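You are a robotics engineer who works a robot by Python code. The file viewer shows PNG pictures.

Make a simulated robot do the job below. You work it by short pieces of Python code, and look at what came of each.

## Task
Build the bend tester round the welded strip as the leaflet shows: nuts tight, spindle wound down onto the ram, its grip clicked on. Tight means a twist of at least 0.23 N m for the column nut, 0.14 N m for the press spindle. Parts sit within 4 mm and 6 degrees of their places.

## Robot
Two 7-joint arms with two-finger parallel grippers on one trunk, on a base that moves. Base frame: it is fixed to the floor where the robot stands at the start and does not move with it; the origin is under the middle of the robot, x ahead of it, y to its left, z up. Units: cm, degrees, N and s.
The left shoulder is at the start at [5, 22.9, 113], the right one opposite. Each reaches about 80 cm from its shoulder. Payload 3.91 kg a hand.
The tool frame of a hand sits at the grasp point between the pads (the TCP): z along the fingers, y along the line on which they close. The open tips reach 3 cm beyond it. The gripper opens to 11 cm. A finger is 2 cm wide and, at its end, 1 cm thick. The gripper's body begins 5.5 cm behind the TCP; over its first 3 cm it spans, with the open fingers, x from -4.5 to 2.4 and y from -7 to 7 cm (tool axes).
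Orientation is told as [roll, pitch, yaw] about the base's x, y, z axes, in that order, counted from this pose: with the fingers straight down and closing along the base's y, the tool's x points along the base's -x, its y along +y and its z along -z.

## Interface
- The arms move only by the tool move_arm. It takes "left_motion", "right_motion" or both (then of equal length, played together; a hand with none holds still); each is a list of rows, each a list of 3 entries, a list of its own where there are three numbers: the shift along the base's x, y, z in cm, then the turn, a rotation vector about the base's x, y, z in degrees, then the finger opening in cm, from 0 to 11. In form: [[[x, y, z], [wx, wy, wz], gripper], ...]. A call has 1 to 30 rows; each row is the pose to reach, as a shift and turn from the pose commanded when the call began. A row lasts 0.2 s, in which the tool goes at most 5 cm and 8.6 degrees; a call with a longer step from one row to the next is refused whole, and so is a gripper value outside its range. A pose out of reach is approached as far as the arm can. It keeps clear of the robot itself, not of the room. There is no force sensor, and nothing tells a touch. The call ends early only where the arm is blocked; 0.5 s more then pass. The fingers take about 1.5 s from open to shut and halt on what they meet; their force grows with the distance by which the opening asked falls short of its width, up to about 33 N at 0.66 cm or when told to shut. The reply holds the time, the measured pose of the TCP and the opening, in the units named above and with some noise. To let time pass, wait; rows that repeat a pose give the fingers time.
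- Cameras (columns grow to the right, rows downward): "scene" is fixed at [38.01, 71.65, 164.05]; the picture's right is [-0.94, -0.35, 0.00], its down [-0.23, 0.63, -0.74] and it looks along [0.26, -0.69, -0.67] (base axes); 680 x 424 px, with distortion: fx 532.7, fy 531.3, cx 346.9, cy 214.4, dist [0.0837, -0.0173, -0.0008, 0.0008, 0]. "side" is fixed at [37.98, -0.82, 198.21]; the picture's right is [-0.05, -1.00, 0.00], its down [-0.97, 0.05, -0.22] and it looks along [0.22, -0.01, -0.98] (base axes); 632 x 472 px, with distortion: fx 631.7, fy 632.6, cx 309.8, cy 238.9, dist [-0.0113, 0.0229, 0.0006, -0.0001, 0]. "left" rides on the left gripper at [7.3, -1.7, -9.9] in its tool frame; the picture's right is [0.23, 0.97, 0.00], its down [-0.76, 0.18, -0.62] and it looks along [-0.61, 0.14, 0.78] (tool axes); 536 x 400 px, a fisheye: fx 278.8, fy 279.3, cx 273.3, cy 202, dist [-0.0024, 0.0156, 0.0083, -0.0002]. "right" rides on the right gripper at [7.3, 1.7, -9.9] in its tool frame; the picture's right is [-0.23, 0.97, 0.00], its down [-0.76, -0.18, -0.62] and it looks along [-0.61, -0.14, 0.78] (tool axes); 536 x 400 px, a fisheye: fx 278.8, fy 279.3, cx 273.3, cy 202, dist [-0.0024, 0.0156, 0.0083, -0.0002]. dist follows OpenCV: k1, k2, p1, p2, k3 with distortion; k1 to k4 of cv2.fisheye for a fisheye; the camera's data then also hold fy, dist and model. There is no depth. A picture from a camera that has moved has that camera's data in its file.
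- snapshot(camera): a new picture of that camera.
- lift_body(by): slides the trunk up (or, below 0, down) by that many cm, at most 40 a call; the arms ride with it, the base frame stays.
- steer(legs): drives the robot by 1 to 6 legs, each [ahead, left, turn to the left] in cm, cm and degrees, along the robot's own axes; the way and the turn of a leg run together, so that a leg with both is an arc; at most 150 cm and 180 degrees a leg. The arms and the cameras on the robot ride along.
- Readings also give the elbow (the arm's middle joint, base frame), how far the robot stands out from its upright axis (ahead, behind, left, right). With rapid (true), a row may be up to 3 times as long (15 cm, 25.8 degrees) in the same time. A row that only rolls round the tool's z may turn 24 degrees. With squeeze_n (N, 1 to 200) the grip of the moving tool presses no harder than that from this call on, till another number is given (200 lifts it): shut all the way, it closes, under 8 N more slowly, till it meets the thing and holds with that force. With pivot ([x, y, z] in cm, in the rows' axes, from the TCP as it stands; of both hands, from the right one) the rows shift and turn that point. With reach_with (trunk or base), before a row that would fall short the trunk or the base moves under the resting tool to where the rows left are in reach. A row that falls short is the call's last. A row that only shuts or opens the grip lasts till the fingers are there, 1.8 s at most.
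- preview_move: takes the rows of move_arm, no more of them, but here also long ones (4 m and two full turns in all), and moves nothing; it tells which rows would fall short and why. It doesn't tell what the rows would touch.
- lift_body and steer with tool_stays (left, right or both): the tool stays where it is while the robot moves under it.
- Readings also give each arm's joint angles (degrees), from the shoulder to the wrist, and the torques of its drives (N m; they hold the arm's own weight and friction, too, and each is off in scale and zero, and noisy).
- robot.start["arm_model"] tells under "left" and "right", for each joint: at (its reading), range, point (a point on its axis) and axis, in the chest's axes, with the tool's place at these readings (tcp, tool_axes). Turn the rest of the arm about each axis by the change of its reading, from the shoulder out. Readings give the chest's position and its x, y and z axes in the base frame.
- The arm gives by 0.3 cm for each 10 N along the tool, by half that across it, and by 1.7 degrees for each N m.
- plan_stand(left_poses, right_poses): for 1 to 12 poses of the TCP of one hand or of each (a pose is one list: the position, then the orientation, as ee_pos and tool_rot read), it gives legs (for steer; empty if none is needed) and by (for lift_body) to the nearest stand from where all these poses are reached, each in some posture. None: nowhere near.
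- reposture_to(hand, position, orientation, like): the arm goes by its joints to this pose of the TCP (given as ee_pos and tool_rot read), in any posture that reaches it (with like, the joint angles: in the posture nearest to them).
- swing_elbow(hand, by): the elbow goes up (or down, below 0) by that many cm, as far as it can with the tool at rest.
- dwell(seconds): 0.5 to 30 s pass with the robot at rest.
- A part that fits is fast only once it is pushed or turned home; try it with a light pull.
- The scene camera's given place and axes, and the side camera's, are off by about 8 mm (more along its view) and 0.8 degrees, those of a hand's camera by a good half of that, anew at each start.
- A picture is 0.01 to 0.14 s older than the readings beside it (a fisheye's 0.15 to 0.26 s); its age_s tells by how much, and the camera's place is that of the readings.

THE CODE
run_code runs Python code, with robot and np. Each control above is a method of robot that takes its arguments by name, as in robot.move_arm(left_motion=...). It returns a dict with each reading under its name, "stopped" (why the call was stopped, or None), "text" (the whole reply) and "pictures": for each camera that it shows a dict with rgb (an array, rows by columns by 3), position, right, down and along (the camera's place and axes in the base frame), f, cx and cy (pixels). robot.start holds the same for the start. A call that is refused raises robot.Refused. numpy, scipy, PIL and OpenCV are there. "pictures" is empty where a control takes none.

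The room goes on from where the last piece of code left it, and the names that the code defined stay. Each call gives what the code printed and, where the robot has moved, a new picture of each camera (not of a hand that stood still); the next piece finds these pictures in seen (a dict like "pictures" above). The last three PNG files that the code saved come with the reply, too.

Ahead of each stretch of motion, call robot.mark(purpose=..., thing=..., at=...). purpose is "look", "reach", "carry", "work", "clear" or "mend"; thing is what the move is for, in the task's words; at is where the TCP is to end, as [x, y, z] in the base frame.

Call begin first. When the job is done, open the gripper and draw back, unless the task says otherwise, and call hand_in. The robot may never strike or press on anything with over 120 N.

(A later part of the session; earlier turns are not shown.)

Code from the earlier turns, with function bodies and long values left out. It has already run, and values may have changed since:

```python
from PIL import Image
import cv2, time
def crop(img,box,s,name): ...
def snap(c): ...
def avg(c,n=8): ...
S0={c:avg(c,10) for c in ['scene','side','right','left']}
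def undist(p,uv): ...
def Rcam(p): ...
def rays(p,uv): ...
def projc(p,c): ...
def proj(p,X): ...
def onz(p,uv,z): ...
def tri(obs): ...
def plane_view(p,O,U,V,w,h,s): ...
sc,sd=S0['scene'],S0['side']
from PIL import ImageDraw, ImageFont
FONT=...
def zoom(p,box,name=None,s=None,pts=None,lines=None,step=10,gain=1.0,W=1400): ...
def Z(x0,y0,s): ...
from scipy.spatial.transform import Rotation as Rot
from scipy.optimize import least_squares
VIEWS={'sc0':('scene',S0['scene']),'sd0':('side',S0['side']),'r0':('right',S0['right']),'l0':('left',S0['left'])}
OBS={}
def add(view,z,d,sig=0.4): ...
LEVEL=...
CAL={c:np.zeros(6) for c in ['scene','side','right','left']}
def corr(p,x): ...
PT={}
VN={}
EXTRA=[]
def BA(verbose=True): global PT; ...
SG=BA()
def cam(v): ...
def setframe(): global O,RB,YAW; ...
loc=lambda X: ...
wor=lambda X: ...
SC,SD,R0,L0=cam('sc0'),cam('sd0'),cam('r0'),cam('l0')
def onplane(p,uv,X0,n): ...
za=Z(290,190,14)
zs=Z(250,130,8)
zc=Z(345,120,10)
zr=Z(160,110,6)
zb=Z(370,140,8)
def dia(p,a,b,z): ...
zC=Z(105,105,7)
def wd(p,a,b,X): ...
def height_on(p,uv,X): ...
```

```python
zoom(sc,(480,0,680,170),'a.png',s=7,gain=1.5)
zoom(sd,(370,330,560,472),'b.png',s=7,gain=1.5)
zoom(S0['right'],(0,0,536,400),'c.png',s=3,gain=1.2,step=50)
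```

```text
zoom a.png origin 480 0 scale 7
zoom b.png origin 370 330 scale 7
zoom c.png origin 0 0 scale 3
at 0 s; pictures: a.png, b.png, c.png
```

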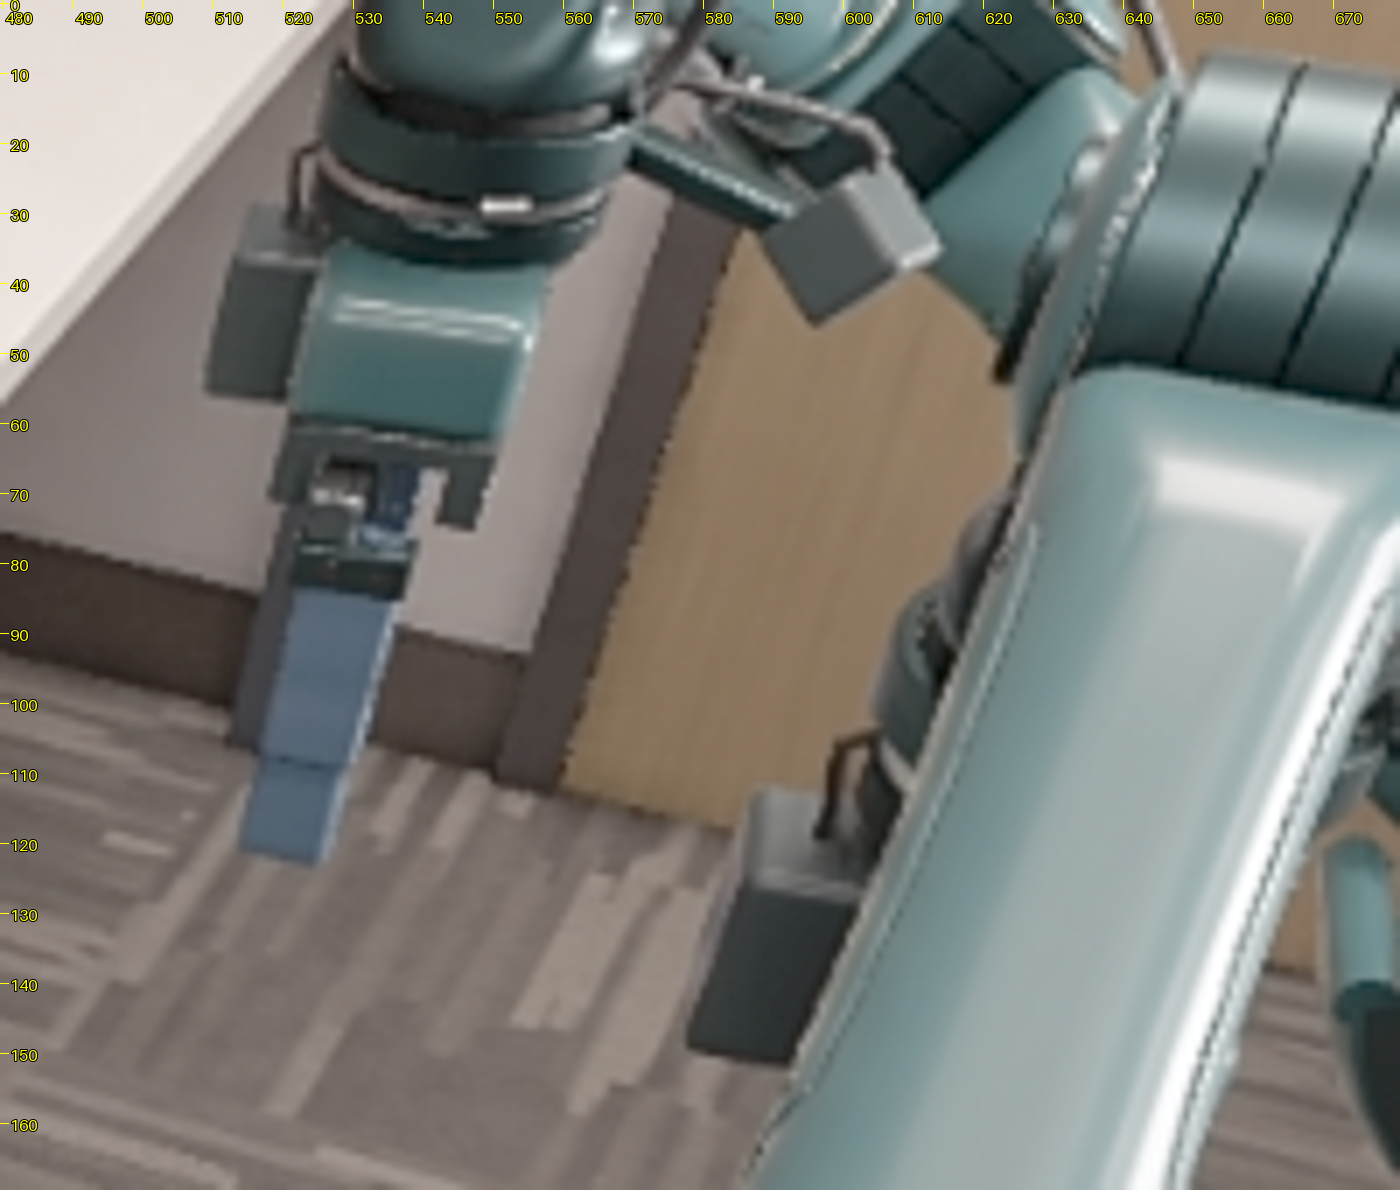

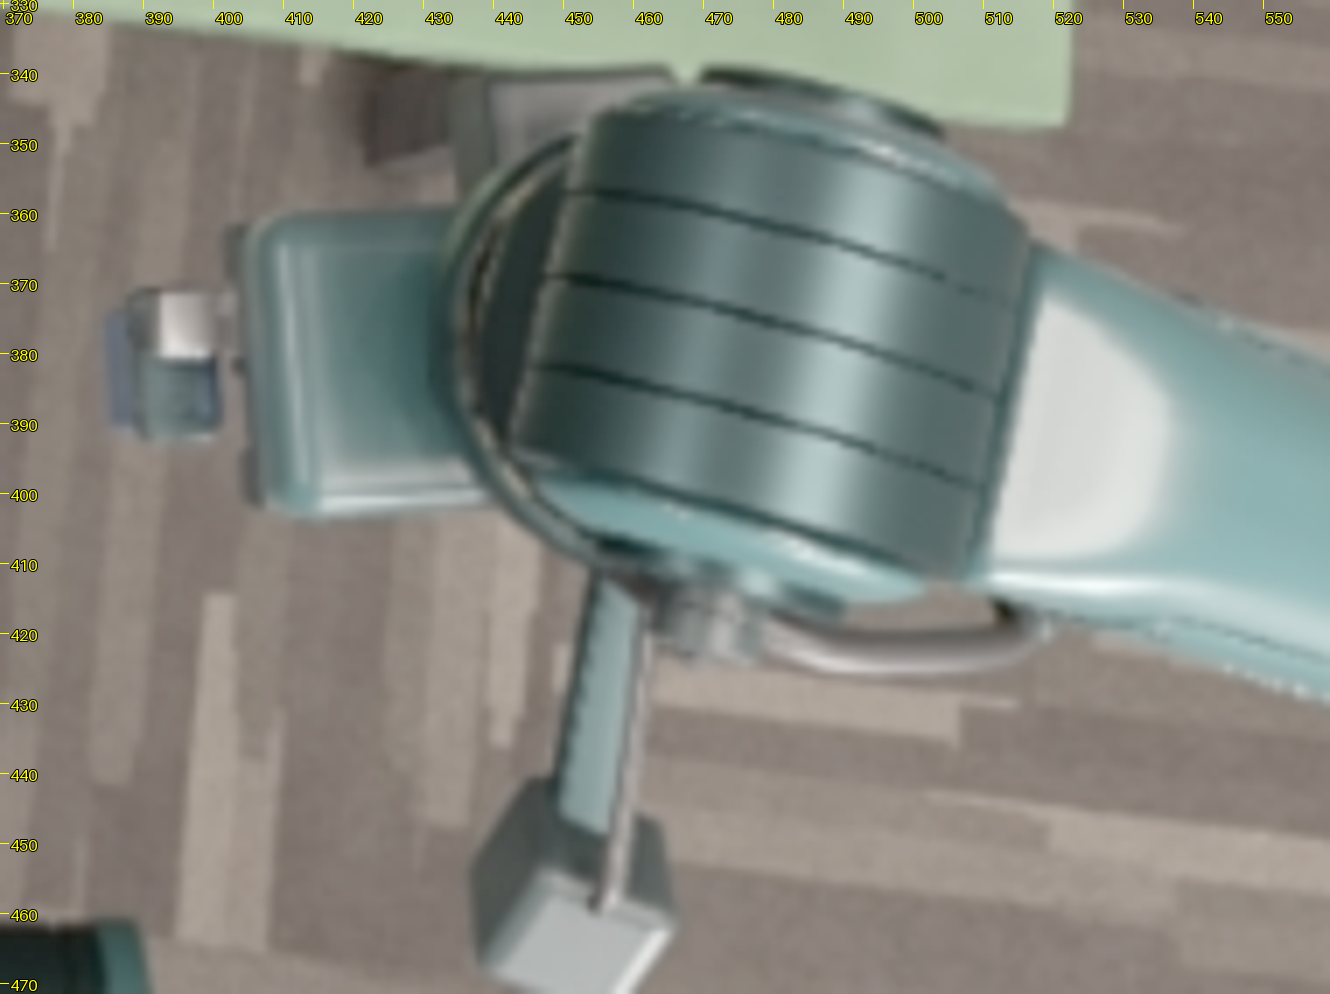

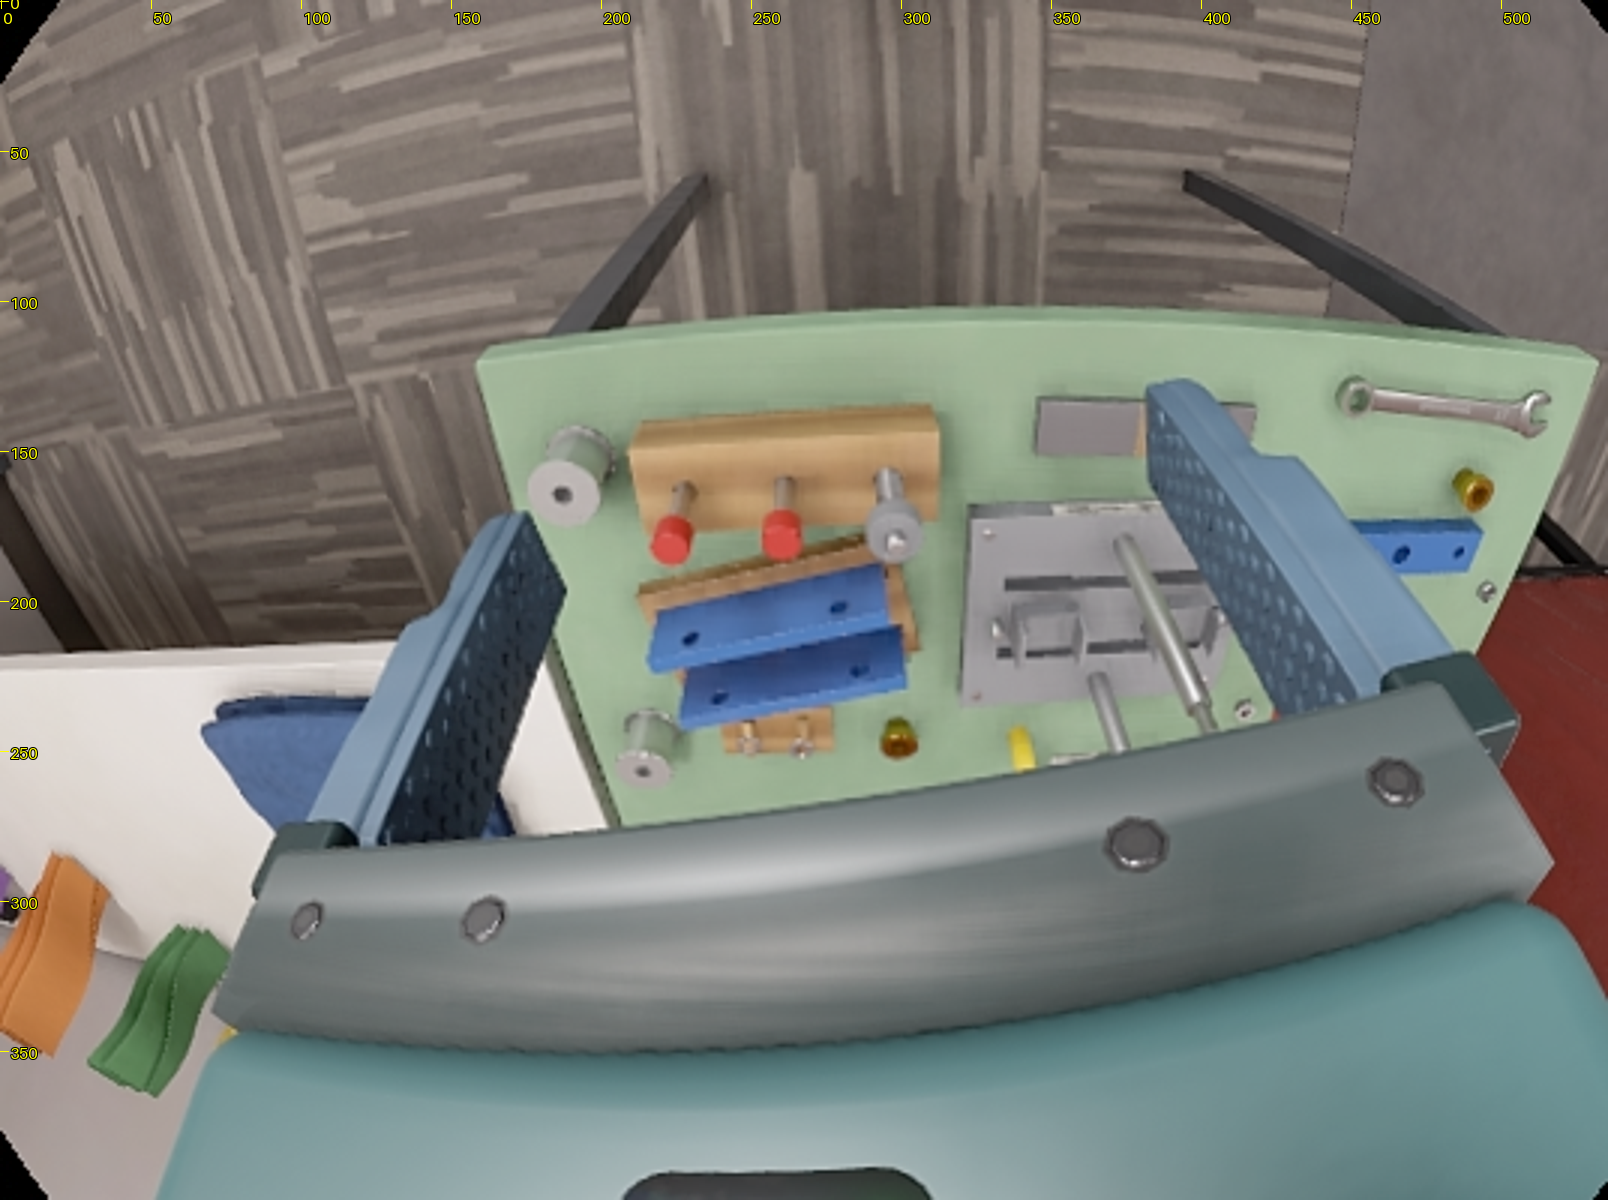

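```python
R00=np.diag([-1.,1,-1])
def Rtool(rpy): return Rot.from_euler('xyz',rpy,degrees=True).as_matrix()@R00
def rpy_of(R): return Rot.from_matrix(R@R00).as_euler('xyz',degrees=True)
Tp=np.array([37.68,-17.63,116.77]); TR=Rtool([0,0,0])
tl=lambda X:(np.array(X)-Tp)@TR
za=Z(480,0,7); zb=Z(370,330,7); zr=Z(0,0,3)
print('rail corner +x,+y, top', tl(tri([(SC,za(496,447)),(SD,zb(247,503)),(R0,zr(1553,862))])[0]))
for nm,a in dict(railBotL=(262,850),railBotR=(1440,682),railTopL=(213,1012),railTopR=(1553,862)).items():
    print(nm,tl(onplane(R0,zr(*a),Tp+TR@[2.3,0,0],TR[:,0])))
for nm,a in dict(tipL1=(530,512),tipL2=(566,590),tipR1=(1147,386),tipR2=(1147,478),tipRo=(1190,380),stepR=(1297,458),stepR0=(1253,456)).items():
    print(nm,'at z=3',tl(onplane(R0,zr(*a),Tp+TR@[0,0,3],TR[:,2])),'at y=5.5',tl(onplane(R0,zr(*a),Tp+TR@[0,5.5*(1 if 'R' in nm else -1),0],TR[:,1])),'at x=1',tl(onplane(R0,zr(*a),Tp+TR@[1,0,0],TR[:,0])))
for nm,a,y in [('ftip1',(240,850),6.2),('ftip2',(320,866),6.2),('fstep1',(260,758),7),('fstep2',(345,768),7),('fbase1',(293,588),7),('fbase2',(400,600),7),('car1',(300,545),7),('railb1',(270,500),6),('railb2',(476,530),6),('bodytop',(535,330),6),('box1',(205,392),2.3),('box2',(232,252),2.3),('cam1',(815,326),2.8),('cam2',(760,232),2.8),('cam3',(898,268),2.8),('cam4',(845,182),2.8),('wr1',(312,190),0),('wr2',(615,215),0),('wr3',(335,75),0),('wr4',(632,140),0),('stalk',(640,150),1)]:
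    print(nm,tl(onplane(SC,za(*a),Tp+TR@[0,y,0],TR[:,1])))
for nm,a,z in [('car',(145,292),-5),('car',(143,440),-5),('rail',(226,228),-7),('rail',(247,503),-7),('body',(262,230),-10.5),('body',(275,505),-10.5),('box',(487,80),-11),('box',(680,65),-11),('box',(455,85),-7),('cam',(470,868),-10.5),('cam',(665,826),-10.5),('cam',(678,925),-12),('cam',(480,965),-12),('wrist',(440,320),-13)]:
    print(nm,tl(onplane(SD,zb(*a),Tp+TR@[0,0,z],TR[:,2])))
```

```text
rail corner +x,+y, top [ 2.21  5.62 -7.66]
railBotL [[ 2.3  -5.55 -5.8 ]]
railBotR [[ 2.3   5.49 -5.85]]
railTopL [[ 2.3  -5.21 -7.68]]
railTopR [[ 2.3   5.49 -7.65]]
tipL1 at z=3 [[ 0.72 -5.61  3.  ]] at y=5.5 [[ 0.82 -5.5   2.8 ]] at x=1 [[ 1.   -5.3   2.44]]
tipL2 at z=3 [[-1.16 -5.66  3.  ]] at y=5.5 [[-0.97 -5.5   2.71]] at x=1 [[ 1.  -3.8 -0.3]]
tipR1 at z=3 [[0.73 5.73 3.  ]] at y=5.5 [[1.09 5.5  2.29]] at x=1 [[1.   5.56 2.47]]
tipR2 at z=3 [[-1.13  5.69  3.  ]] at y=5.5 [[-0.75  5.5   2.42]] at x=1 [[ 1.    4.63 -0.26]]
tipRo at z=3 [[0.72 6.55 3.  ]] at y=5.5 [[2.08 5.5  0.33]] at x=1 [[1.   6.33 2.46]]
stepR at z=3 [[-1.24  8.84  3.  ]] at y=5.5 [[ 2.64  5.5  -2.85]] at x=1 [[ 1.    6.91 -0.38]]
stepR0 at z=3 [[-1.04  7.86  3.  ]] at y=5.5 [[ 2.05  5.5  -1.78]] at x=1 [[ 1.    6.3  -0.15]]
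ftip1 [[-0.84  6.2   2.84]]
ftip2 [[1.03 6.2  2.89]]
fstep1 [[-0.91  7.   -0.13]]
fstep2 [[ 0.98  7.   -0.24]]
fbase1 [[-1.13  7.   -4.46]]
fbase2 [[ 1.17  7.   -4.57]]
car1 [[-1.21  7.   -5.51]]
railb1 [[-2.09  6.   -5.96]]
railb2 [[ 2.34  6.   -5.96]]
bodytop [[  2.35   6.   -10.59]]
box1 [[-4.17  2.3  -6.53]]
box2 [[-4.28  2.3  -9.85]]
cam1 [[  7.93   2.8  -10.05]]
cam2 [[  6.27   2.8  -11.9 ]]
cam3 [[  9.1    2.8  -11.49]]
cam4 [[  7.55   2.8  -13.13]]
wr1 [[ -2.97   0.   -10.51]]
wr2 [[  3.48   0.   -10.77]]
wr3 [[ -3.07   0.   -13.09]]
wr4 [[  3.37   0.   -12.42]]
stalk [[  3.54   1.   -12.62]]
car [[-1.3   6.73 -5.  ]]
car [[ 1.13  6.96 -5.  ]]
rail [[-2.24  5.57 -7.  ]]
rail [[ 2.18  5.6  -7.  ]]
body [[ -2.08   5.53 -10.5 ]]
body [[  2.12   5.69 -10.5 ]]
box [[ -4.2    1.86 -11.  ]]
box [[ -4.28  -1.23 -11.  ]]
box [[-4.38  1.55 -7.  ]]
cam [[  7.64   3.17 -10.5 ]]
cam [[  7.19   0.11 -10.5 ]]
cam [[  8.45   0.42 -12.  ]]
cam [[  8.86   3.44 -12.  ]]
wrist [[ -0.54   3.35 -13.  ]]
at 0 s; pictures: none, as the robot has not moved
```

```python
for i in range(4):
    r=robot.snapshot(camera='right'); p=r['pictures']['right']; print(list(r.keys()),p['position'],np.round(p['along'],4).tolist(),np.round(p['right'],4).tolist())
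for h,e in(('right',[37.73,-17.65,116.75]),('left',[26.28,11.88,120.23])):
    print(h,(S0[h]['position']-e)@R00)
zr=Z(0,0,3)
print('legs foot',onz(R0,zr(703,177),0),onz(R0,zr(1190,175),0),onz(SC,(431,355),0))
print('wheels',onz(L0,(186,4),5),onz(L0,(288,20),5))
print('white corner',tri([(SC,(399.5,143.5)),(SD,(533,222))]))
BL=tri([(SC,(134.5,343.5)),(SD,(128.3,109.3))])[0]; BR=tri([(SC,(271.5,209.5)),(SD,(335.5,132.5))])[0]
print('leaflet',loc(BL),loc(BR))
q=tri([(SC,(81,198.0)),(SD,(161,-1))]); print(q, loc(q[0]))
for nm,a,b in [('5',(184,128.5),(301,4.5)),('6',(79.3,264.5),(122.3,31.5)),('10',(208.5,164.5),(300,50.5))]:
    q=tri([(SC,a),(SD,b)]); print(nm,loc(q[0]),q[1])
```

```text
['stopped', 'text', 'taken', 'pictures'] [ 30.35 -15.95 126.52] [0.6079, -0.1418, -0.7813] [0.2268, 0.974, -0.0004]
['stopped', 'text', 'taken', 'pictures'] [ 30.35 -15.95 126.52] [0.6079, -0.1418, -0.7813] [0.2268, 0.974, -0.0004]
['stopped', 'text', 'taken', 'pictures'] [ 30.35 -15.95 126.52] [0.6079, -0.1418, -0.7813] [0.2268, 0.974, -0.0004]
['stopped', 'text', 'taken', 'pictures'] [ 30.35 -15.95 126.52] [0.6079, -0.1418, -0.7813] [0.2268, 0.974, -0.0004]
right [ 7.38  1.7  -9.77]
left [ 7.21 -1.72 -9.89]
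legs foot [[ 46.2  -38.11   0.  ]] [[59.12 35.03  0.  ]] [[ 47.13 -38.34   0.  ]]
wheels [[ 20.49 -26.82   5.  ]] [[19.88 17.1   5.  ]]
white corner (array([ 66.32, -46.39,  80.13]), [0.02, 0.02])
leaflet [16.9  39.92 -1.56] [16.94 -1.77 -1.47]
(array([104.08,  21.01, 102.81]), [0.97, 0.97]) [29.35 30.93 20.38]
5 [29.74  6.53 21.11] [0.07, 0.07]
6 [25.48 38.49 13.4 ] [0.06, 0.06]
10 [25.46  6.24 13.54] [0.05, 0.05]
at 0 s; pictures: none, as the robot has not moved
```

```python
AM=robot.start['arm_model']
def rod(a,t):
    K=np.array([[0,-a[2],a[1]],[a[2],0,-a[0]],[-a[1],a[0],0]]); return np.eye(3)+np.sin(t)*K+(1-np.cos(t))*K@K
for h in AM:
    m=AM[h]; m['A']=np.array(m['axis']); m['A']/=np.linalg.norm(m['A'],axis=1)[:,None]; m['P']=np.array(m['point']); m['lo'],m['hi']=np.array(m['range']).T
def fk(h,q):
    m=AM[h]; R=np.eye(3); t=np.zeros(3); ax=[];pt=[]
    for i in range(7):
        ax.append(R@m['A'][i]); pt.append(R@m['P'][i]+t)
        Ri=rod(m['A'][i],np.radians(q[i]-m['at'][i])); t=t+R@(m['P'][i]-Ri@m['P'][i]); R=R@Ri
    p=R@np.array(m['tcp'])+t; Rt=R@np.array(m['tool_axes']).T
    ax=np.array(ax);pt=np.array(pt)
    J=np.r_[np.cross(ax,p-pt).T,ax.T]
    return p,Rt,J,pt
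def ik(h,p,R,q0,it=60,cen=0.15):
    m=AM[h]; q=np.array(q0,float); mid=(m['lo']+m['hi'])/2; hw=(m['hi']-m['lo'])/2
    for k in range(it):
        pp,Rt,J,_=fk(h,q); e=np.r_[p-pp,20*Rot.from_matrix(R@Rt.T).as_rotvec()]; Jw=J*np.r_[1,1,1,20,20,20][:,None]
        Ji=Jw.T@np.linalg.inv(Jw@Jw.T+1.0*np.eye(6)); dq=Ji@e
        x=(q-mid)/hw; dq+=(np.eye(7)-np.linalg.pinv(Jw)@Jw)@(-cen*x**5*(k<it-8))
        n=np.abs(dq).max(); dq*=min(1,0.3/max(n,1e-9))
        q=np.clip(q+np.degrees(dq),m['lo'],m['hi'])
    pp,Rt,J,pt=fk(h,q)
    return q,np.linalg.norm(np.r_[p-pp,20*Rot.from_matrix(R@Rt.T).as_rotvec()]),min((q-m['lo']).min(),(m['hi']-q).min())
rx=lambda a:Rot.from_euler('x',a,degrees=True).as_matrix()
ry=lambda a:Rot.from_euler('y',a,degrees=True).as_matrix()
rz=lambda a:Rot.from_euler('z',a,degrees=True).as_matrix()
# local tool orientations: fwd>0 points the fingers to +u, left>0 to +v
def TRl(yaw=0,fwd=0,left=0): return rx(left)@ry(-fwd)@rz(yaw)@R00
def tcp(c,R,d=2.3): return np.array(c,float)-d*R[:,2]
K={'right':[
 ('platepick',[-3,-27,3.5],TRl(-78)),('plateF',[3.05,-3.9,3.5],TRl(-90)),('plateFhi',[3.05,-3.9,12],TRl(-90)),('plateN',[-3.05,-3.9,3.5],TRl(-90)),
 ('rolN',[-13.6,-34.9,.5],TRl(-90,0,45)),('rolNd',[-13.6,-34.9,.5],rz(-30)@TRl(-90,0,45)),('rolF',[11.3,-34.9,.5],TRl(-90,0,45)),('rolFd',[11.3,-34.9,.5],rz(-30)@TRl(-90,0,45)),('rolFfront',[11.3,-34.9,.5],TRl(-180,45)),('rolFfront0',[11.3,-34.9,.5],TRl(0,45)),
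 ('rolR',[0,-5,4.5],TRl(0,45,15)),('rolL',[0,5,4.5],TRl(0,45,-15)),
 ('pin2',[-12.7,-27.6,7],TRl(-90,0,45)),('pin2d',[-12.7,-27.6,7],rz(-30)@TRl(-90,0,45)),('pinR',[-4.5,-5,3.5],TRl(0,45)),('pinRpre',[-13,-5,3.5],TRl(0,45)),('pinL',[-4.5,5,3.5],TRl(0,45)),('pinLpre',[-13,5,3.5],TRl(0,45)),
 ('yelR',[13.8,-5,4],TRl(-90)),('postR',[0,-8.45,6],TRl(-90)),('bushR',[12.2,-15,0],TRl(-90)),('wash',[12.7,-22.8,0],TRl(0)),('colF',[6.1,0,19],TRl(0)),('colF90',[6.1,0,19],TRl(-90)),('colN',[-6.1,0,19],TRl(0)),('spinhi',[0,0,29],TRl(-90))],
 'left':[('yelL',[14,27.2,4],TRl(0)),('yelL90',[14,27.2,4],TRl(90)),('postL',[0,8.45,6],TRl(90)),('strip',[-13.9,1.1,-1.5],TRl(90,0,-25)),('stripP',[0,0,5.5],TRl(90,0,-25)),('ram',[6.5,22.4,4],TRl(90)),('ramhi',[0,0,22],TRl(0)),('bushL',[-9.8,29.4,0],TRl(0)),('nutR',[12.9,15.2,-1.5],TRl(0)),('nutL',[1.2,37.4,-1.5],TRl(0)),('grip',[11,36,-1.3],TRl(0)),('colF',[6.1,0,19],TRl(0)),('colN',[-6.1,0,19],TRl(0)),('griphi',[0,0,25],TRl(0))]}
seed={'right':[[50,20,-30,80,0,40,-20],[110,42,-72,105,-64,100,-60]],'left':[[50,20,-30,80,0,40,-20],[110,42,-72,105,-64,100,-60]]}
def evalstand(u,v,z,verbose=True):
    C=np.array([u,v,z-O[2]]); worst=99
    for h in K:
        for n,c,R in K[h]:
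            best=None
            for s in seed[h]:
                q,e,mg=ik(h,tcp(c,R)-C,R,s)
                sc_=mg-100*max(0,e-0.05)
                if best is None or sc_>best[0]: best=(sc_,q,e,mg)
            if verbose: print(h,n,np.round(best[1]).astype(int),'err %.2f margin %.0f'%best[2:])
evalstand(-43,0,120)
```

```text
right platepick [  71   61  -91  112 -106   77  -49] err 0.00 margin 32
right plateF [  80   18 -100   87  -99   76  -19] err 0.00 margin 39
right plateFhi [  92   19 -100   92  -88   80  -18] err 0.00 margin 35
right plateN [  80   22 -102  101 -102   77   -8] err 0.00 margin 38
right rolN [  41   88  -83   99  -41   53 -114] err 0.00 margin 45
right rolNd [  44   97  -96  112  -23   25 -113] err 0.00 margin 32
right rolF [  63   39  -76   25  -53   86 -115] err 0.00 margin 23
right rolFd [ 52  59 -73  66 -51  49 -82] err 0.00 margin 64
right rolFfront [  32   62  -56  100 -155   41   55] err 0.00 margin 9
right rolFfront0 [  6  22   3 100  22 -61   1] err 0.00 margin 44
right rolR [  0   8 -35 123 -11 -75  43] err 0.00 margin 21
right rolL [  87  -10 -123   97 -135   90  -65] err 0.00 margin 13
right pin2 [ 49  90 -80 116 -52  50 -92] err 0.00 margin 28
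right pin2d [ 46 100 -87 130 -59  20 -69] err 0.00 margin 14
right pinR [ -7   3 -42 124 -31 -81  36] err 0.00 margin 20
right pinRpre [-23   6 -49 133 -44 -78  39] err 0.00 margin 11
right pinL [  2  -7 -55 110 -37 -87  47] err 0.00 margin 16
right pinLpre [-15  -7 -61 117 -52 -84  46] err 0.00 margin 16
right yelR [ 80   8 -96  54 -94  78 -43] err 0.00 margin 31
right postR [  83   29 -100  101  -99   78  -16] err 0.00 margin 37
right bushR [ 75  24 -96  66 -98  74 -46] err 0.00 margin 41
right wash [  75   32  -95   66  -96   73 -144] err 0.00 margin 28
right colF [ 100   11  -99   79  -79   85 -113] err 0.00 margin 30
right colF90 [ 101   11 -100   79  -78   84  -23] err 0.00 margin 31
right colN [104  16 -99 107 -79  81 -91] err 0.00 margin 34
right spinhi [116  14 -99  89 -65  88 -17] err 0.00 margin 27
left yelL [  79   36  -94   65  -94   76 -151] err 0.00 margin 21
left yelL90 [ 78  36 -93  65 -94  77 -61] err 0.00 margin 38
left postL [  83   29 -100  101  -99   78  -16] err 0.00 margin 37
left strip [  53   36  -92  121 -127   60   -4] err 0.00 margin 23
left stripP [ 71  30 -90 100 -99  60 -22] err 0.00 margin 44
left ram [ 78  43 -95  89 -99  77 -42] err 0.00 margin 38
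left ramhi [ 106   14  -99   93  -75   85 -103] err 0.00 margin 30
left bushL [  60   71  -90  122 -114   72 -125] err 0.00 margin 22
left nutR [  74   22  -97   62  -97   72 -138] err 0.00 margin 34
left nutL [ 27  52 -32  92  56 -91  21] err 0.00 margin 24
left grip [ 42  33 -29  65  42 -95   8] err 0.00 margin 20
left colF [ 100   11  -99   79  -79   85 -113] err 0.00 margin 30
left colN [104  16 -99 107 -79  81 -91] err 0.00 margin 34
left griphi [ 110   14  -98   92  -71   86 -104] err 0.00 margin 29
at 0 s; pictures: none, as the robot has not moved
```

```python
CMD={'right':[np.array([37.70,-17.64,116.76]),Rtool([0,0,0]),11.0],'left':[np.array([26.25,11.90,120.25]),Rtool([0,0,0]),11.0]}
def rows_of(h,poses):
    p0,R0_,_=CMD[h]; rows=[]; prev=np.zeros(3)
    for p,R,g in poses:
        w=Rot.from_matrix(R@R0_.T).as_rotvec(); n=np.linalg.norm(w)
        if n>1e-6:
            w=min([w/n*(n+2*np.pi*k) for k in(-1,0,1)],key=lambda a:np.linalg.norm(a-prev))
        prev=w
        rows.append([[float(a) for a in p-p0],[float(a) for a in np.degrees(w)],float(g)])
    return rows
def prev_stand(h,chain,u,v,z,dyaw=0):
    C=np.array([u,v,z-O[2]]); Rr=rz(-dyaw)
    poses=[(Rr@(tcp(c,R)-C)+[0,0,113],Rr@R,5) for c,R in chain]
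    r=robot.preview_move(**{h+'_motion':rows_of(h,poses)}); return r
ch=[([-13,-27,25],TRl(-78)),([-3,-27,3.5],TRl(-78)),([3.05,-3.9,12],TRl(-90)),([3.05,-3.9,3.5],TRl(-90)),([-3,-25,15],TRl(-90)),([-13.6,-34.9,.5],rz(-20)@TRl(-90,0,45)),([-13.6,-34.9,18],rz(-20)@TRl(-90,0,45)),([0,-5,14],TRl(0,45,15)),([0,-5,4.5],TRl(0,45,15))]
for u,z in[(-43,120),(-48,120),(-48,113)]:
    r=prev_stand('right',ch,u,0,z); print(r['text'])
print(r.keys())
```

```text
every row is in reach
every row is in reach
every row is in reach
dict_keys(['stopped', 'text', 'every row is in reach', 'pictures'])
at 0 s; pictures: scene, side
```

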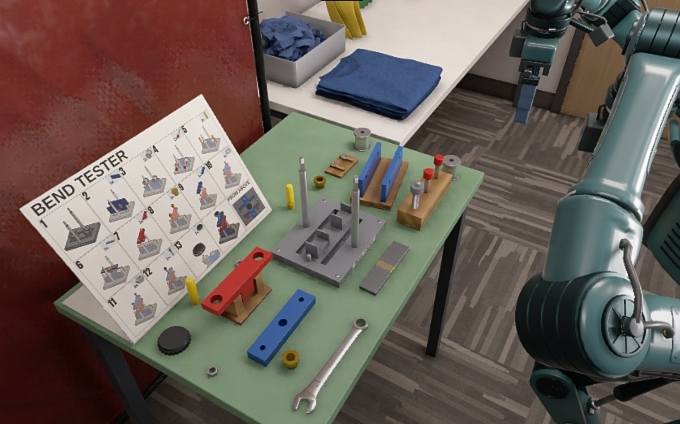

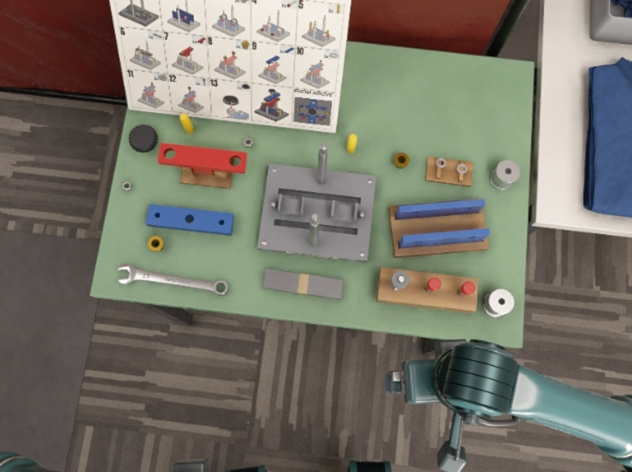

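```python
PK=lambda a:rz(a)@TRl(-90,0,45)
ch2=[([-13,-27,25],TRl(-78)),([11.3,-34.9,10],PK(-35)),([11.3,-34.9,.5],PK(-35)),([0,-25,22],PK(-35)),([-16,5,14],TRl(0,45,-15)),([0,5,12],TRl(0,45,-15)),([0,5,4.5],TRl(0,45,-15)),([-16,5,18],TRl(0,45,0)),([-12.7,-27.6,17],PK(-10)),([-12.7,-27.6,7],PK(-10)),([-16,-5,14],TRl(0,45)),([-13,-5,3.5],TRl(0,45)),([-4.5,-5,3.5],TRl(0,45)),([-13,5,3.5],TRl(0,45)),([-4.5,5,3.5],TRl(0,45))]
ch3=[([-13,-27,25],TRl(-78)),([13.8,-5,4],TRl(-90)),([12.7,-22.8,0],TRl(0)),([6.1,0,19],TRl(0)),([0,0,29],TRl(-90))]
ch4=[([-10,20,25],TRl(45)),([14,27.2,4],TRl(60)),([0,8.45,6],TRl(90)),([-13.9,1.1,-1.5],TRl(90,0,-25)),([6.5,22.4,4],TRl(90)),([0,0,22],TRl(0)),([12.9,15.2,-1.5],TRl(0)),([11,36,-1.3],TRl(0)),([-9.8,29.4,0],TRl(0)),([0,0,25],TRl(0))]
for u,z in[(-44,118),(-47,118),(-47,113),(-50,113)]:
    print(u,z)
    for h,c in(('right',ch2),('right',ch3),('left',ch4)): print('  ',prev_stand(h,c,u,0,z)['text'])
```

```text
-44 118
   right hand would fall short: row 5, 6, 8, 9, 10, 11, 12, 14 (row 5: the arm would meet the robot's body; short by 4.6 cm and 19.0 degrees; another posture of the arm reaches the last pose; with reach_with the robot looks for a place from which the rows are in reach)
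   every row is in reach
   every row is in reach
-47 118
   right hand would fall short: row 5, 8, 11, 12 (row 5: the arm would meet the robot's body; short by 1.6 cm and 7.0 degrees; another posture of the arm reaches the last pose; with reach_with the robot looks for a place from which the rows are in reach)
   every row is in reach
   every row is in reach
-47 113
   right hand would fall short: row 5, 8, 11, 12 (row 5: the arm would meet the robot's body; short by 1.6 cm and 7.0 degrees; another posture of the arm reaches the last pose; with reach_with the robot looks for a place from which the rows are in reach)
   every row is in reach
   every row is in reach
-50 113
   right hand would fall short: row 5, 6, 7, 11 (row 5: the arm would meet the other arm; short by 6.9 cm and 28.0 degrees; another posture of the arm reaches the last pose; with reach_with the robot looks for a place from which the rows are in reach)
   right hand would fall short: row 2 (row 2: the arm is stretched; short by 0.6 cm and 0.0 degrees; another posture of the arm reaches the last pose; with reach_with the robot looks for a place from which the rows are in reach)
   every row is in reach
at 0 s; pictures: scene, side
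```

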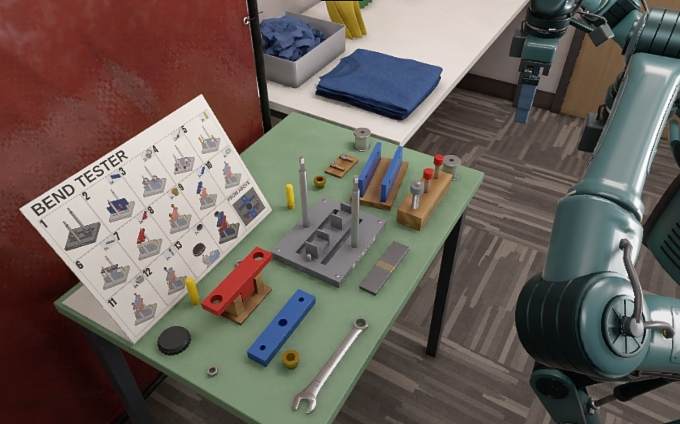

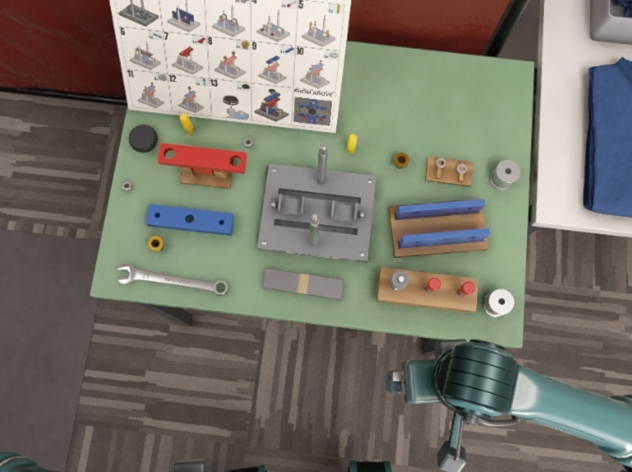

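```python
def prev2(chain,u,v,z,lp=([18,34,101],rz(45)@R00)):
    C=np.array([u,v,z-O[2]])
    poses=[(tcp(c,R)-C+[0,0,113],R,5) for c,R in chain]
    lposes=[(np.array(lp[0],float),lp[1],5)]*len(poses)
    return robot.preview_move(right_motion=rows_of('right',poses),left_motion=rows_of('left',lposes))['text']
for u,v,z in[(-52,0,113),(-52,3,113),(-54,0,113)]:
    print(u,v,z); print(prev2(ch,u,v,z)); print(prev2(ch2,u,v,z))
print(ik('left',np.array([18,34,-12.]),rz(45)@R00,AM['left']['at']))
```

```text
-52 0 113
left hand would fall short: row 1, 2, 3, 4, 5, 6, 7, 8, 9 (row 1: joint 4 at its end (1 is at the shoulder); short by 13.3 cm and 20.0 degrees; the last pose is in reach with the trunk moved by -10.0 cm; with reach_with the robot looks for a place from which the rows are in reach)
left hand would fall short: row 1, 2, 3, 4, 5, 6, 7, 8, 9, 10, 11, 12, 13, 14, 15 (row 1: joint 4 at its end (1 is at the shoulder); short by 13.3 cm and 20.0 degrees; the last pose is in reach with the trunk moved by -10.0 cm; with reach_with the robot looks for a place from which the rows are in reach)
-52 3 113
left hand would fall short: row 1, 2, 3, 4, 5, 6, 7, 8, 9 (row 1: joint 4 at its end (1 is at the shoulder); short by 13.3 cm and 20.0 degrees; the last pose is in reach with the trunk moved by -10.0 cm; with reach_with the robot looks for a place from which the rows are in reach)
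left hand would fall short: row 1, 2, 3, 4, 5, 6, 7, 8, 9, 10, 11, 12, 13, 14, 15 (row 1: joint 4 at its end (1 is at the shoulder); short by 13.3 cm and 20.0 degrees; the last pose is in reach with the trunk moved by -10.0 cm; with reach_with the robot looks for a place from which the rows are in reach)
right hand would fall short: row 11 (row 11: joint 4 at its end (1 is at the shoulder); short by 4.5 cm and 23.0 degrees; another posture of the arm reaches the last pose; with reach_with the robot looks for a place from which the rows are in reach)
-54 0 113
left hand would fall short: row 1, 2, 3, 4, 5, 6, 7, 8, 9 (row 1: joint 4 at its end (1 is at the shoulder); short by 13.3 cm and 20.0 degrees; the last pose is in reach with the trunk moved by -10.0 cm; with reach_with the robot looks for a place from which the rows are in reach)
left hand would fall short: row 1, 2, 3, 4, 5, 6, 7, 8, 9, 10, 11, 12, 13, 14, 15 (row 1: joint 4 at its end (1 is at the shoulder); short by 13.3 cm and 20.0 degrees; the last pose is in reach with the trunk moved by -10.0 cm; with reach_with the robot looks for a place from which the rows are in reach)
(array([ 63.73, 121.44, -47.42, 144.  , -66.49,  86.99, -99.58]), np.float64(5.501987321068621), np.float64(0.0))
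at 0 s; pictures: scene, side
```

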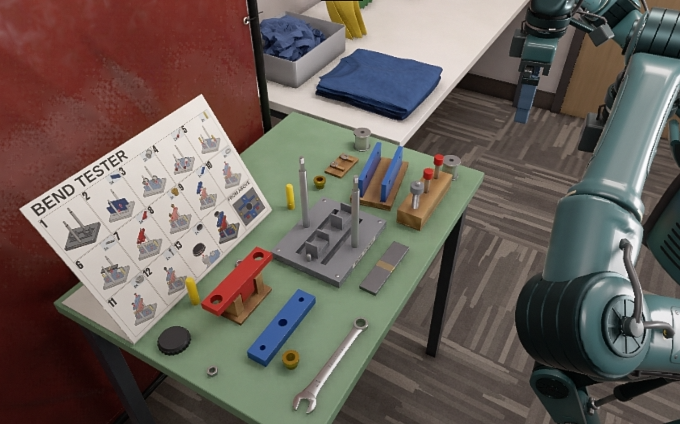

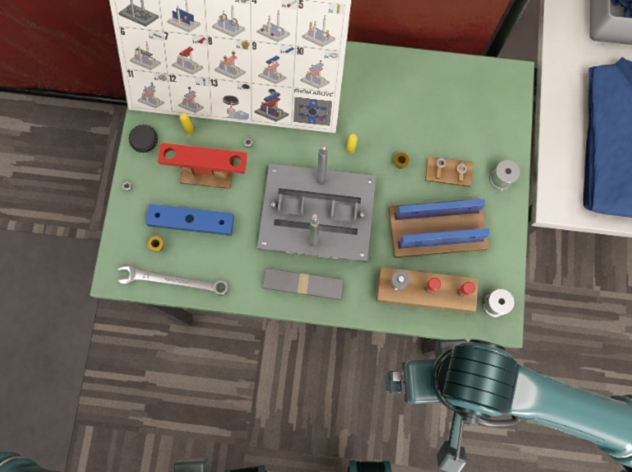

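```python
for lp in [([21,43,100],rz(45)@R00),([22,44,98],rz(60)@R00)]:
    print(prev2(ch2,-52,0,113,lp))
    q,e,mg=ik('left',np.array(lp[0])-[0,0,113.],lp[1],AM['left']['at']); print(q,e,mg)
    p,R,J,pt=fk('left',q); W_=wor(np.r_[pt[[1,3,5]],[p]]+[-52,0,113-O[2]]); print(W_,proj(SC,W_))
def slerp(Ra,Rb,t): return Rot.from_rotvec(t*Rot.from_matrix(Rb@Ra.T).as_rotvec()).as_matrix()@Ra
def ang(Ra,Rb): return np.degrees(Rot.from_matrix(Rb@Ra.T).magnitude())
def path(h,wps,v=3.6,w=7.6,blend=0.3,start=None,nmin=1,n=None):
    """smooth rows through waypoints (p,R,g); corners rounded, eased at both ends"""
    W=[tuple(start or CMD[h])]+[(np.array(p,float),R,g) for p,R,g in wps]
    L=np.array([max(np.linalg.norm(b[0]-a[0])/v,ang(a[1],b[1])/w,1e-3) for a,b in zip(W,W[1:])]); S=np.r_[0,np.cumsum(L)]
    def raw(s):
        i=min(np.searchsorted(S,s,'right')-1,len(L)-1); t=(s-S[i])/L[i]; a,b=W[i],W[i+1]
        return a[0]+t*(b[0]-a[0]),slerp(a[1],b[1],t),a[2]+t*(b[2]-a[2])
    def at(s):
        for i in range(1,len(L)):
            r=min(blend*L[i-1],blend*L[i],2.0)
            if abs(s-S[i])<r:
                t=(s-S[i]+r)/(2*r); a=raw(S[i]-r); b=W[i]; c=raw(S[i]+r)
                return (1-t)**2*a[0]+2*t*(1-t)*b[0]+t*t*c[0],slerp(slerp(a[1],b[1],t),slerp(b[1],c[1],t),t),raw(s)[2]
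        return raw(s)
    T=S[-1]; N=n or max(nmin,int(np.ceil(T+(2 if T>3 else 1 if T>1 else 0))))
    k=np.arange(N)+.5; sp=np.minimum(1,np.minimum(k,N-k)/2.0+0.0); sp=np.maximum(sp,0.25); s=np.cumsum(sp)/sp.sum()*T
    return [at(min(x,T)) for x in s]
LAST={}
def run(right=None,left=None,**kw):
    global LAST
    D={h:list(p) for h,p in(('right',right),('left',left)) if p}
    N=max(len(p) for p in D.values())
    for h in D: D[h]+= [D[h][-1]]*(N-len(D[h]))
    for i in range(0,N,30):
        r=robot.move_arm(**{h+'_motion':rows_of(h,D[h][i:i+30]) for h in D},**kw); LAST=r
        for h in D: p,R,g=D[h][min(i+30,N)-1]; CMD[h]=[np.array(p,float),R,g]
        if r['stopped']: print('STOPPED',r['stopped'],r['text']); break
    for h in D: report(h)
    return r
def report(h,r=None):
    r=r or LAST
    p=np.array(r[h+'_ee_pos']); R=Rtool(r[h+'_tool_rot'])
    print(h,'loc',loc(p),'err',(p-CMD[h][0])@RB,'rot err',np.degrees(Rot.from_matrix(R@CMD[h][1].T).as_rotvec())@RB,'grip',r[h+'_grip_width'],'q',r[h+'_joint angles'],'tau',r[h+'_joint torques'],'t',r['clock'])
def Wp(c,R,g,d=0): return (wor(tcp(c,R,d)),RB@R,g)
```

```text
every row is in reach
[  61.42  123.35  -57.63  136.41  -73.81   84.31 -118.36] 1.0429036767803735e-14 7.594320593860175
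[[ 27.47  25.83 113.  ]
 [ 18.92  54.49 121.42]
 [ 46.59  42.98 119.  ]
 [ 46.6   42.98 100.  ]] [[567.58 308.29]
 [729.35 612.13]
 [365.12 346.8 ]
 [361.73 438.53]]
every row is in reach
[  60.18  121.11  -61.35  134.3   -77.54   81.42 -103.94] 1.126657132582819e-14 9.697316336252555
[[ 27.47  25.83 113.  ]
 [ 20.1   54.92 121.05]
 [ 47.74  43.8  117.  ]
 [ 47.75  43.8   98.  ]] [[567.58 308.29]
 [705.52 612.63]
 [350.98 361.65]
 [350.3  449.29]]
at 0 s; pictures: scene, side
```

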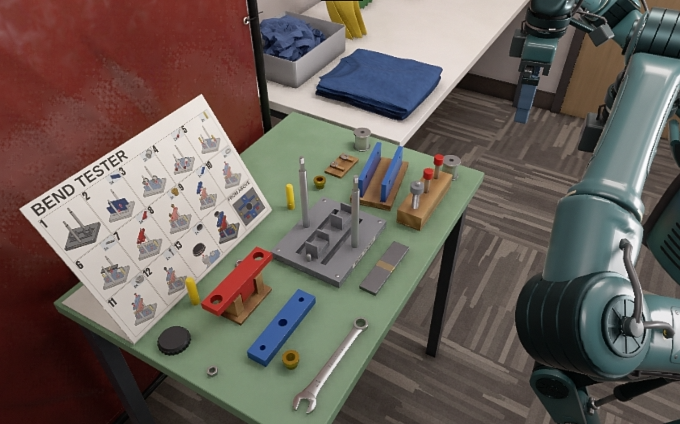

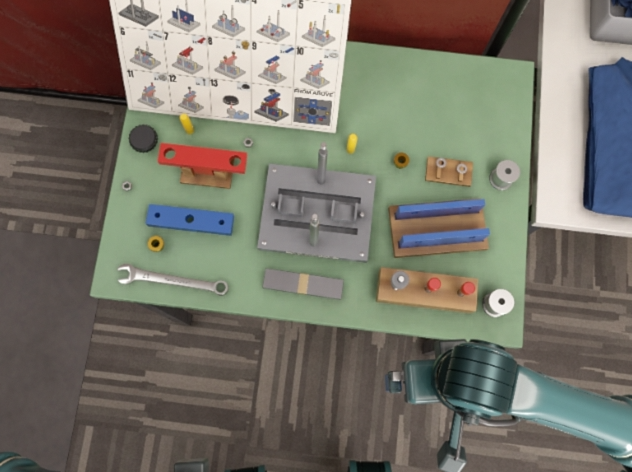

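```python
robot.mark(purpose='reach',thing='side plate',at=[52.8,-19.5,116.8])
r=robot.steer(legs=[[18.3,5.65,-9.6]]); LAST=r
print(r['text'])
def views(tag,cams,n=4):
    for c in cams:
        k={'scene':'sc','side':'sd','right':'r','left':'l'}[c]+tag
        VIEWS[k]=(c,avg(c,n)); print(k,VIEWS[k][1]['position'])
views('1',['right','left'])
```

```text
clock: 2.0
left_ee_pos: [46.3, 11.34, 120.18]
left_tool_rot: [0.1, 0.0, -9.5]
left_grip_width: 11.0
left_joint angles: [114.9, 33.1, -60.1, 116.5, -47.9, 115.2, -80.9]
left_joint torques: [7.77, -1.08, 3.85, -2.85, 0.11, -0.1, -0.01]
left_elbow: [53.76, 36.72, 125.15]
right_ee_pos: [52.89, -19.52, 116.74]
right_tool_rot: [0.0, 0.0, -9.5]
right_grip_width: 11.02
right_joint angles: [110.9, 42.5, -72.3, 105.3, -64.5, 115.2, -108.9]
right_joint torques: [10.82, -0.99, 3.6, -1.4, 0.09, -0.05, -0.06]
right_elbow: [38.23, -42.15, 122.28]
trunk travel left (down, up): [-35.0, 15.3]
robot x, y, heading: [18.74, 4.16, -9.3]
stands out: [42.2, 29.5, 45.3, 49.2]
chest position: [18.39, 4.01, 112.92]
chest axes: [[0.9862, -0.1658, 0.0003], [0.1658, 0.9862, 0.0], [-0.0003, 0.0, 1.0]]
r1 [ 45.72 -16.62 126.55]
l1 [ 38.92  11.11 130.16]
at 2 s; pictures: scene, right, left, side
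```

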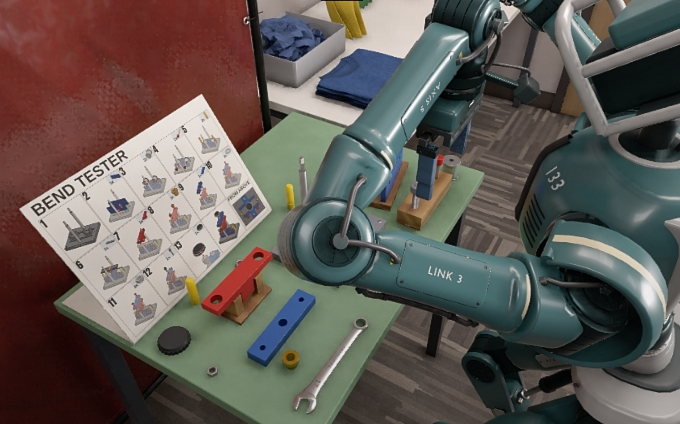

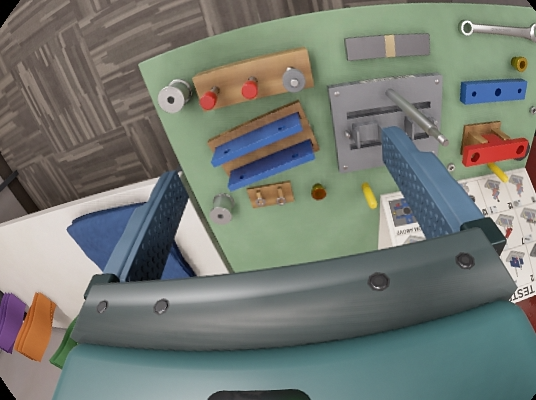

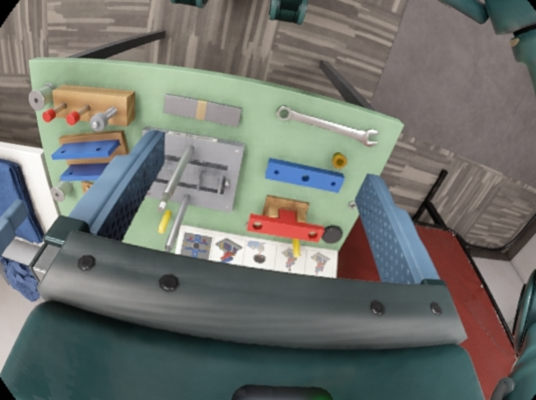

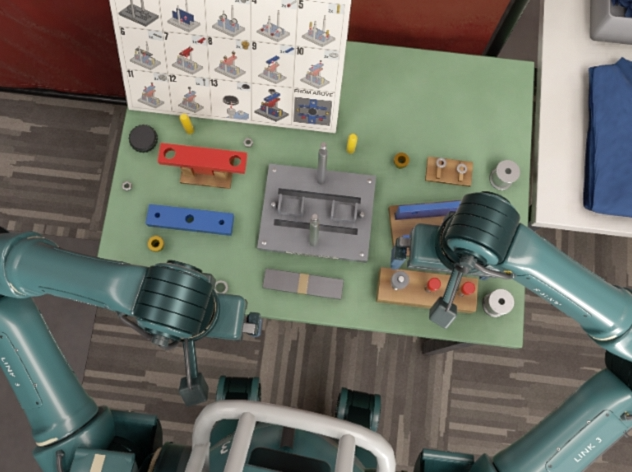

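```python
SHEET={}
def sheet(v,names,name,r=9,s=10,cols=8,gain=1.0,pts=None):
    p=cam(v) if isinstance(v,str) else v; T=(2*r+1)*s; rows=-(-len(names)//cols)
    im=Image.new('RGB',(cols*200,rows*200)); d=ImageDraw.Draw(im); sc_=T/(2*r+1)
    for i,n in enumerate(names):
        uv=proj(p,(pts or PT)[n])[0]; g=(np.arange(196)-98)/s
        mx,my=np.meshgrid(uv[0]+g,uv[1]+g); t=cv2.remap(p['rgb'],mx.astype(np.float32),my.astype(np.float32),cv2.INTER_CUBIC)
        t=np.clip(255*(t/255.)**(1/gain),0,255).astype(np.uint8)
        X,Y=(i%cols)*200+2,(i//cols)*200+2; im.paste(Image.fromarray(t),(X,Y))
        d.ellipse([X+97,Y+97,X+99,Y+99],fill=(255,0,255)); d.text((X+2,Y+2),n,fill=(255,255,0),font=FONT,stroke_width=1,stroke_fill=(0,0,0))
        SHEET[(v if isinstance(v,str) else 'x',n)]=(uv,X+98,Y+98,s)
    im.save(name)
def adds(v,d,sig=0.35):
    for n,(X,Y) in d.items():
        uv,X0,Y0,s=SHEET[(v,n)]; OBS[(v,n)]=(uv+np.array([X-X0,Y-Y0])/s,sig)
for k in ['r0','r1','l0','l1']:
    p=VIEWS[k][1]; print(k,np.degrees(np.arctan2(p['right'][1],p['right'][0])),p['right'][2],p['along'][2])
sheet('r1','rolN rolF pin1 pin2 spin bushR wash1 wash2 bNR bFR bNL boNR boFR boNL snNR snFR snNL stNR stFR stNL stFL ring bushL chR chM chL cRF cLF ramR ramL raRF nutR'.split(),'a.png')
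sheet('l1','rolN rolF pin1 pin2 spin bNL bFL boNL boFL snNL stNR stFR stNL stFL ring bushL chR chM chL cRF cLF ramR ramL raRF raLF grip colN colF'.split(),'b.png')
```

```text
r0 76.89201480321191 -0.0004000000000000001 -0.7813
r1 67.38674625597876 0.0003 -0.7821
l0 103.13848617343629 -0.0007 -0.7821999999999999
l1 93.62922947994124 -0.0012 -0.782
at 2 s; pictures: a.png, b.png
```

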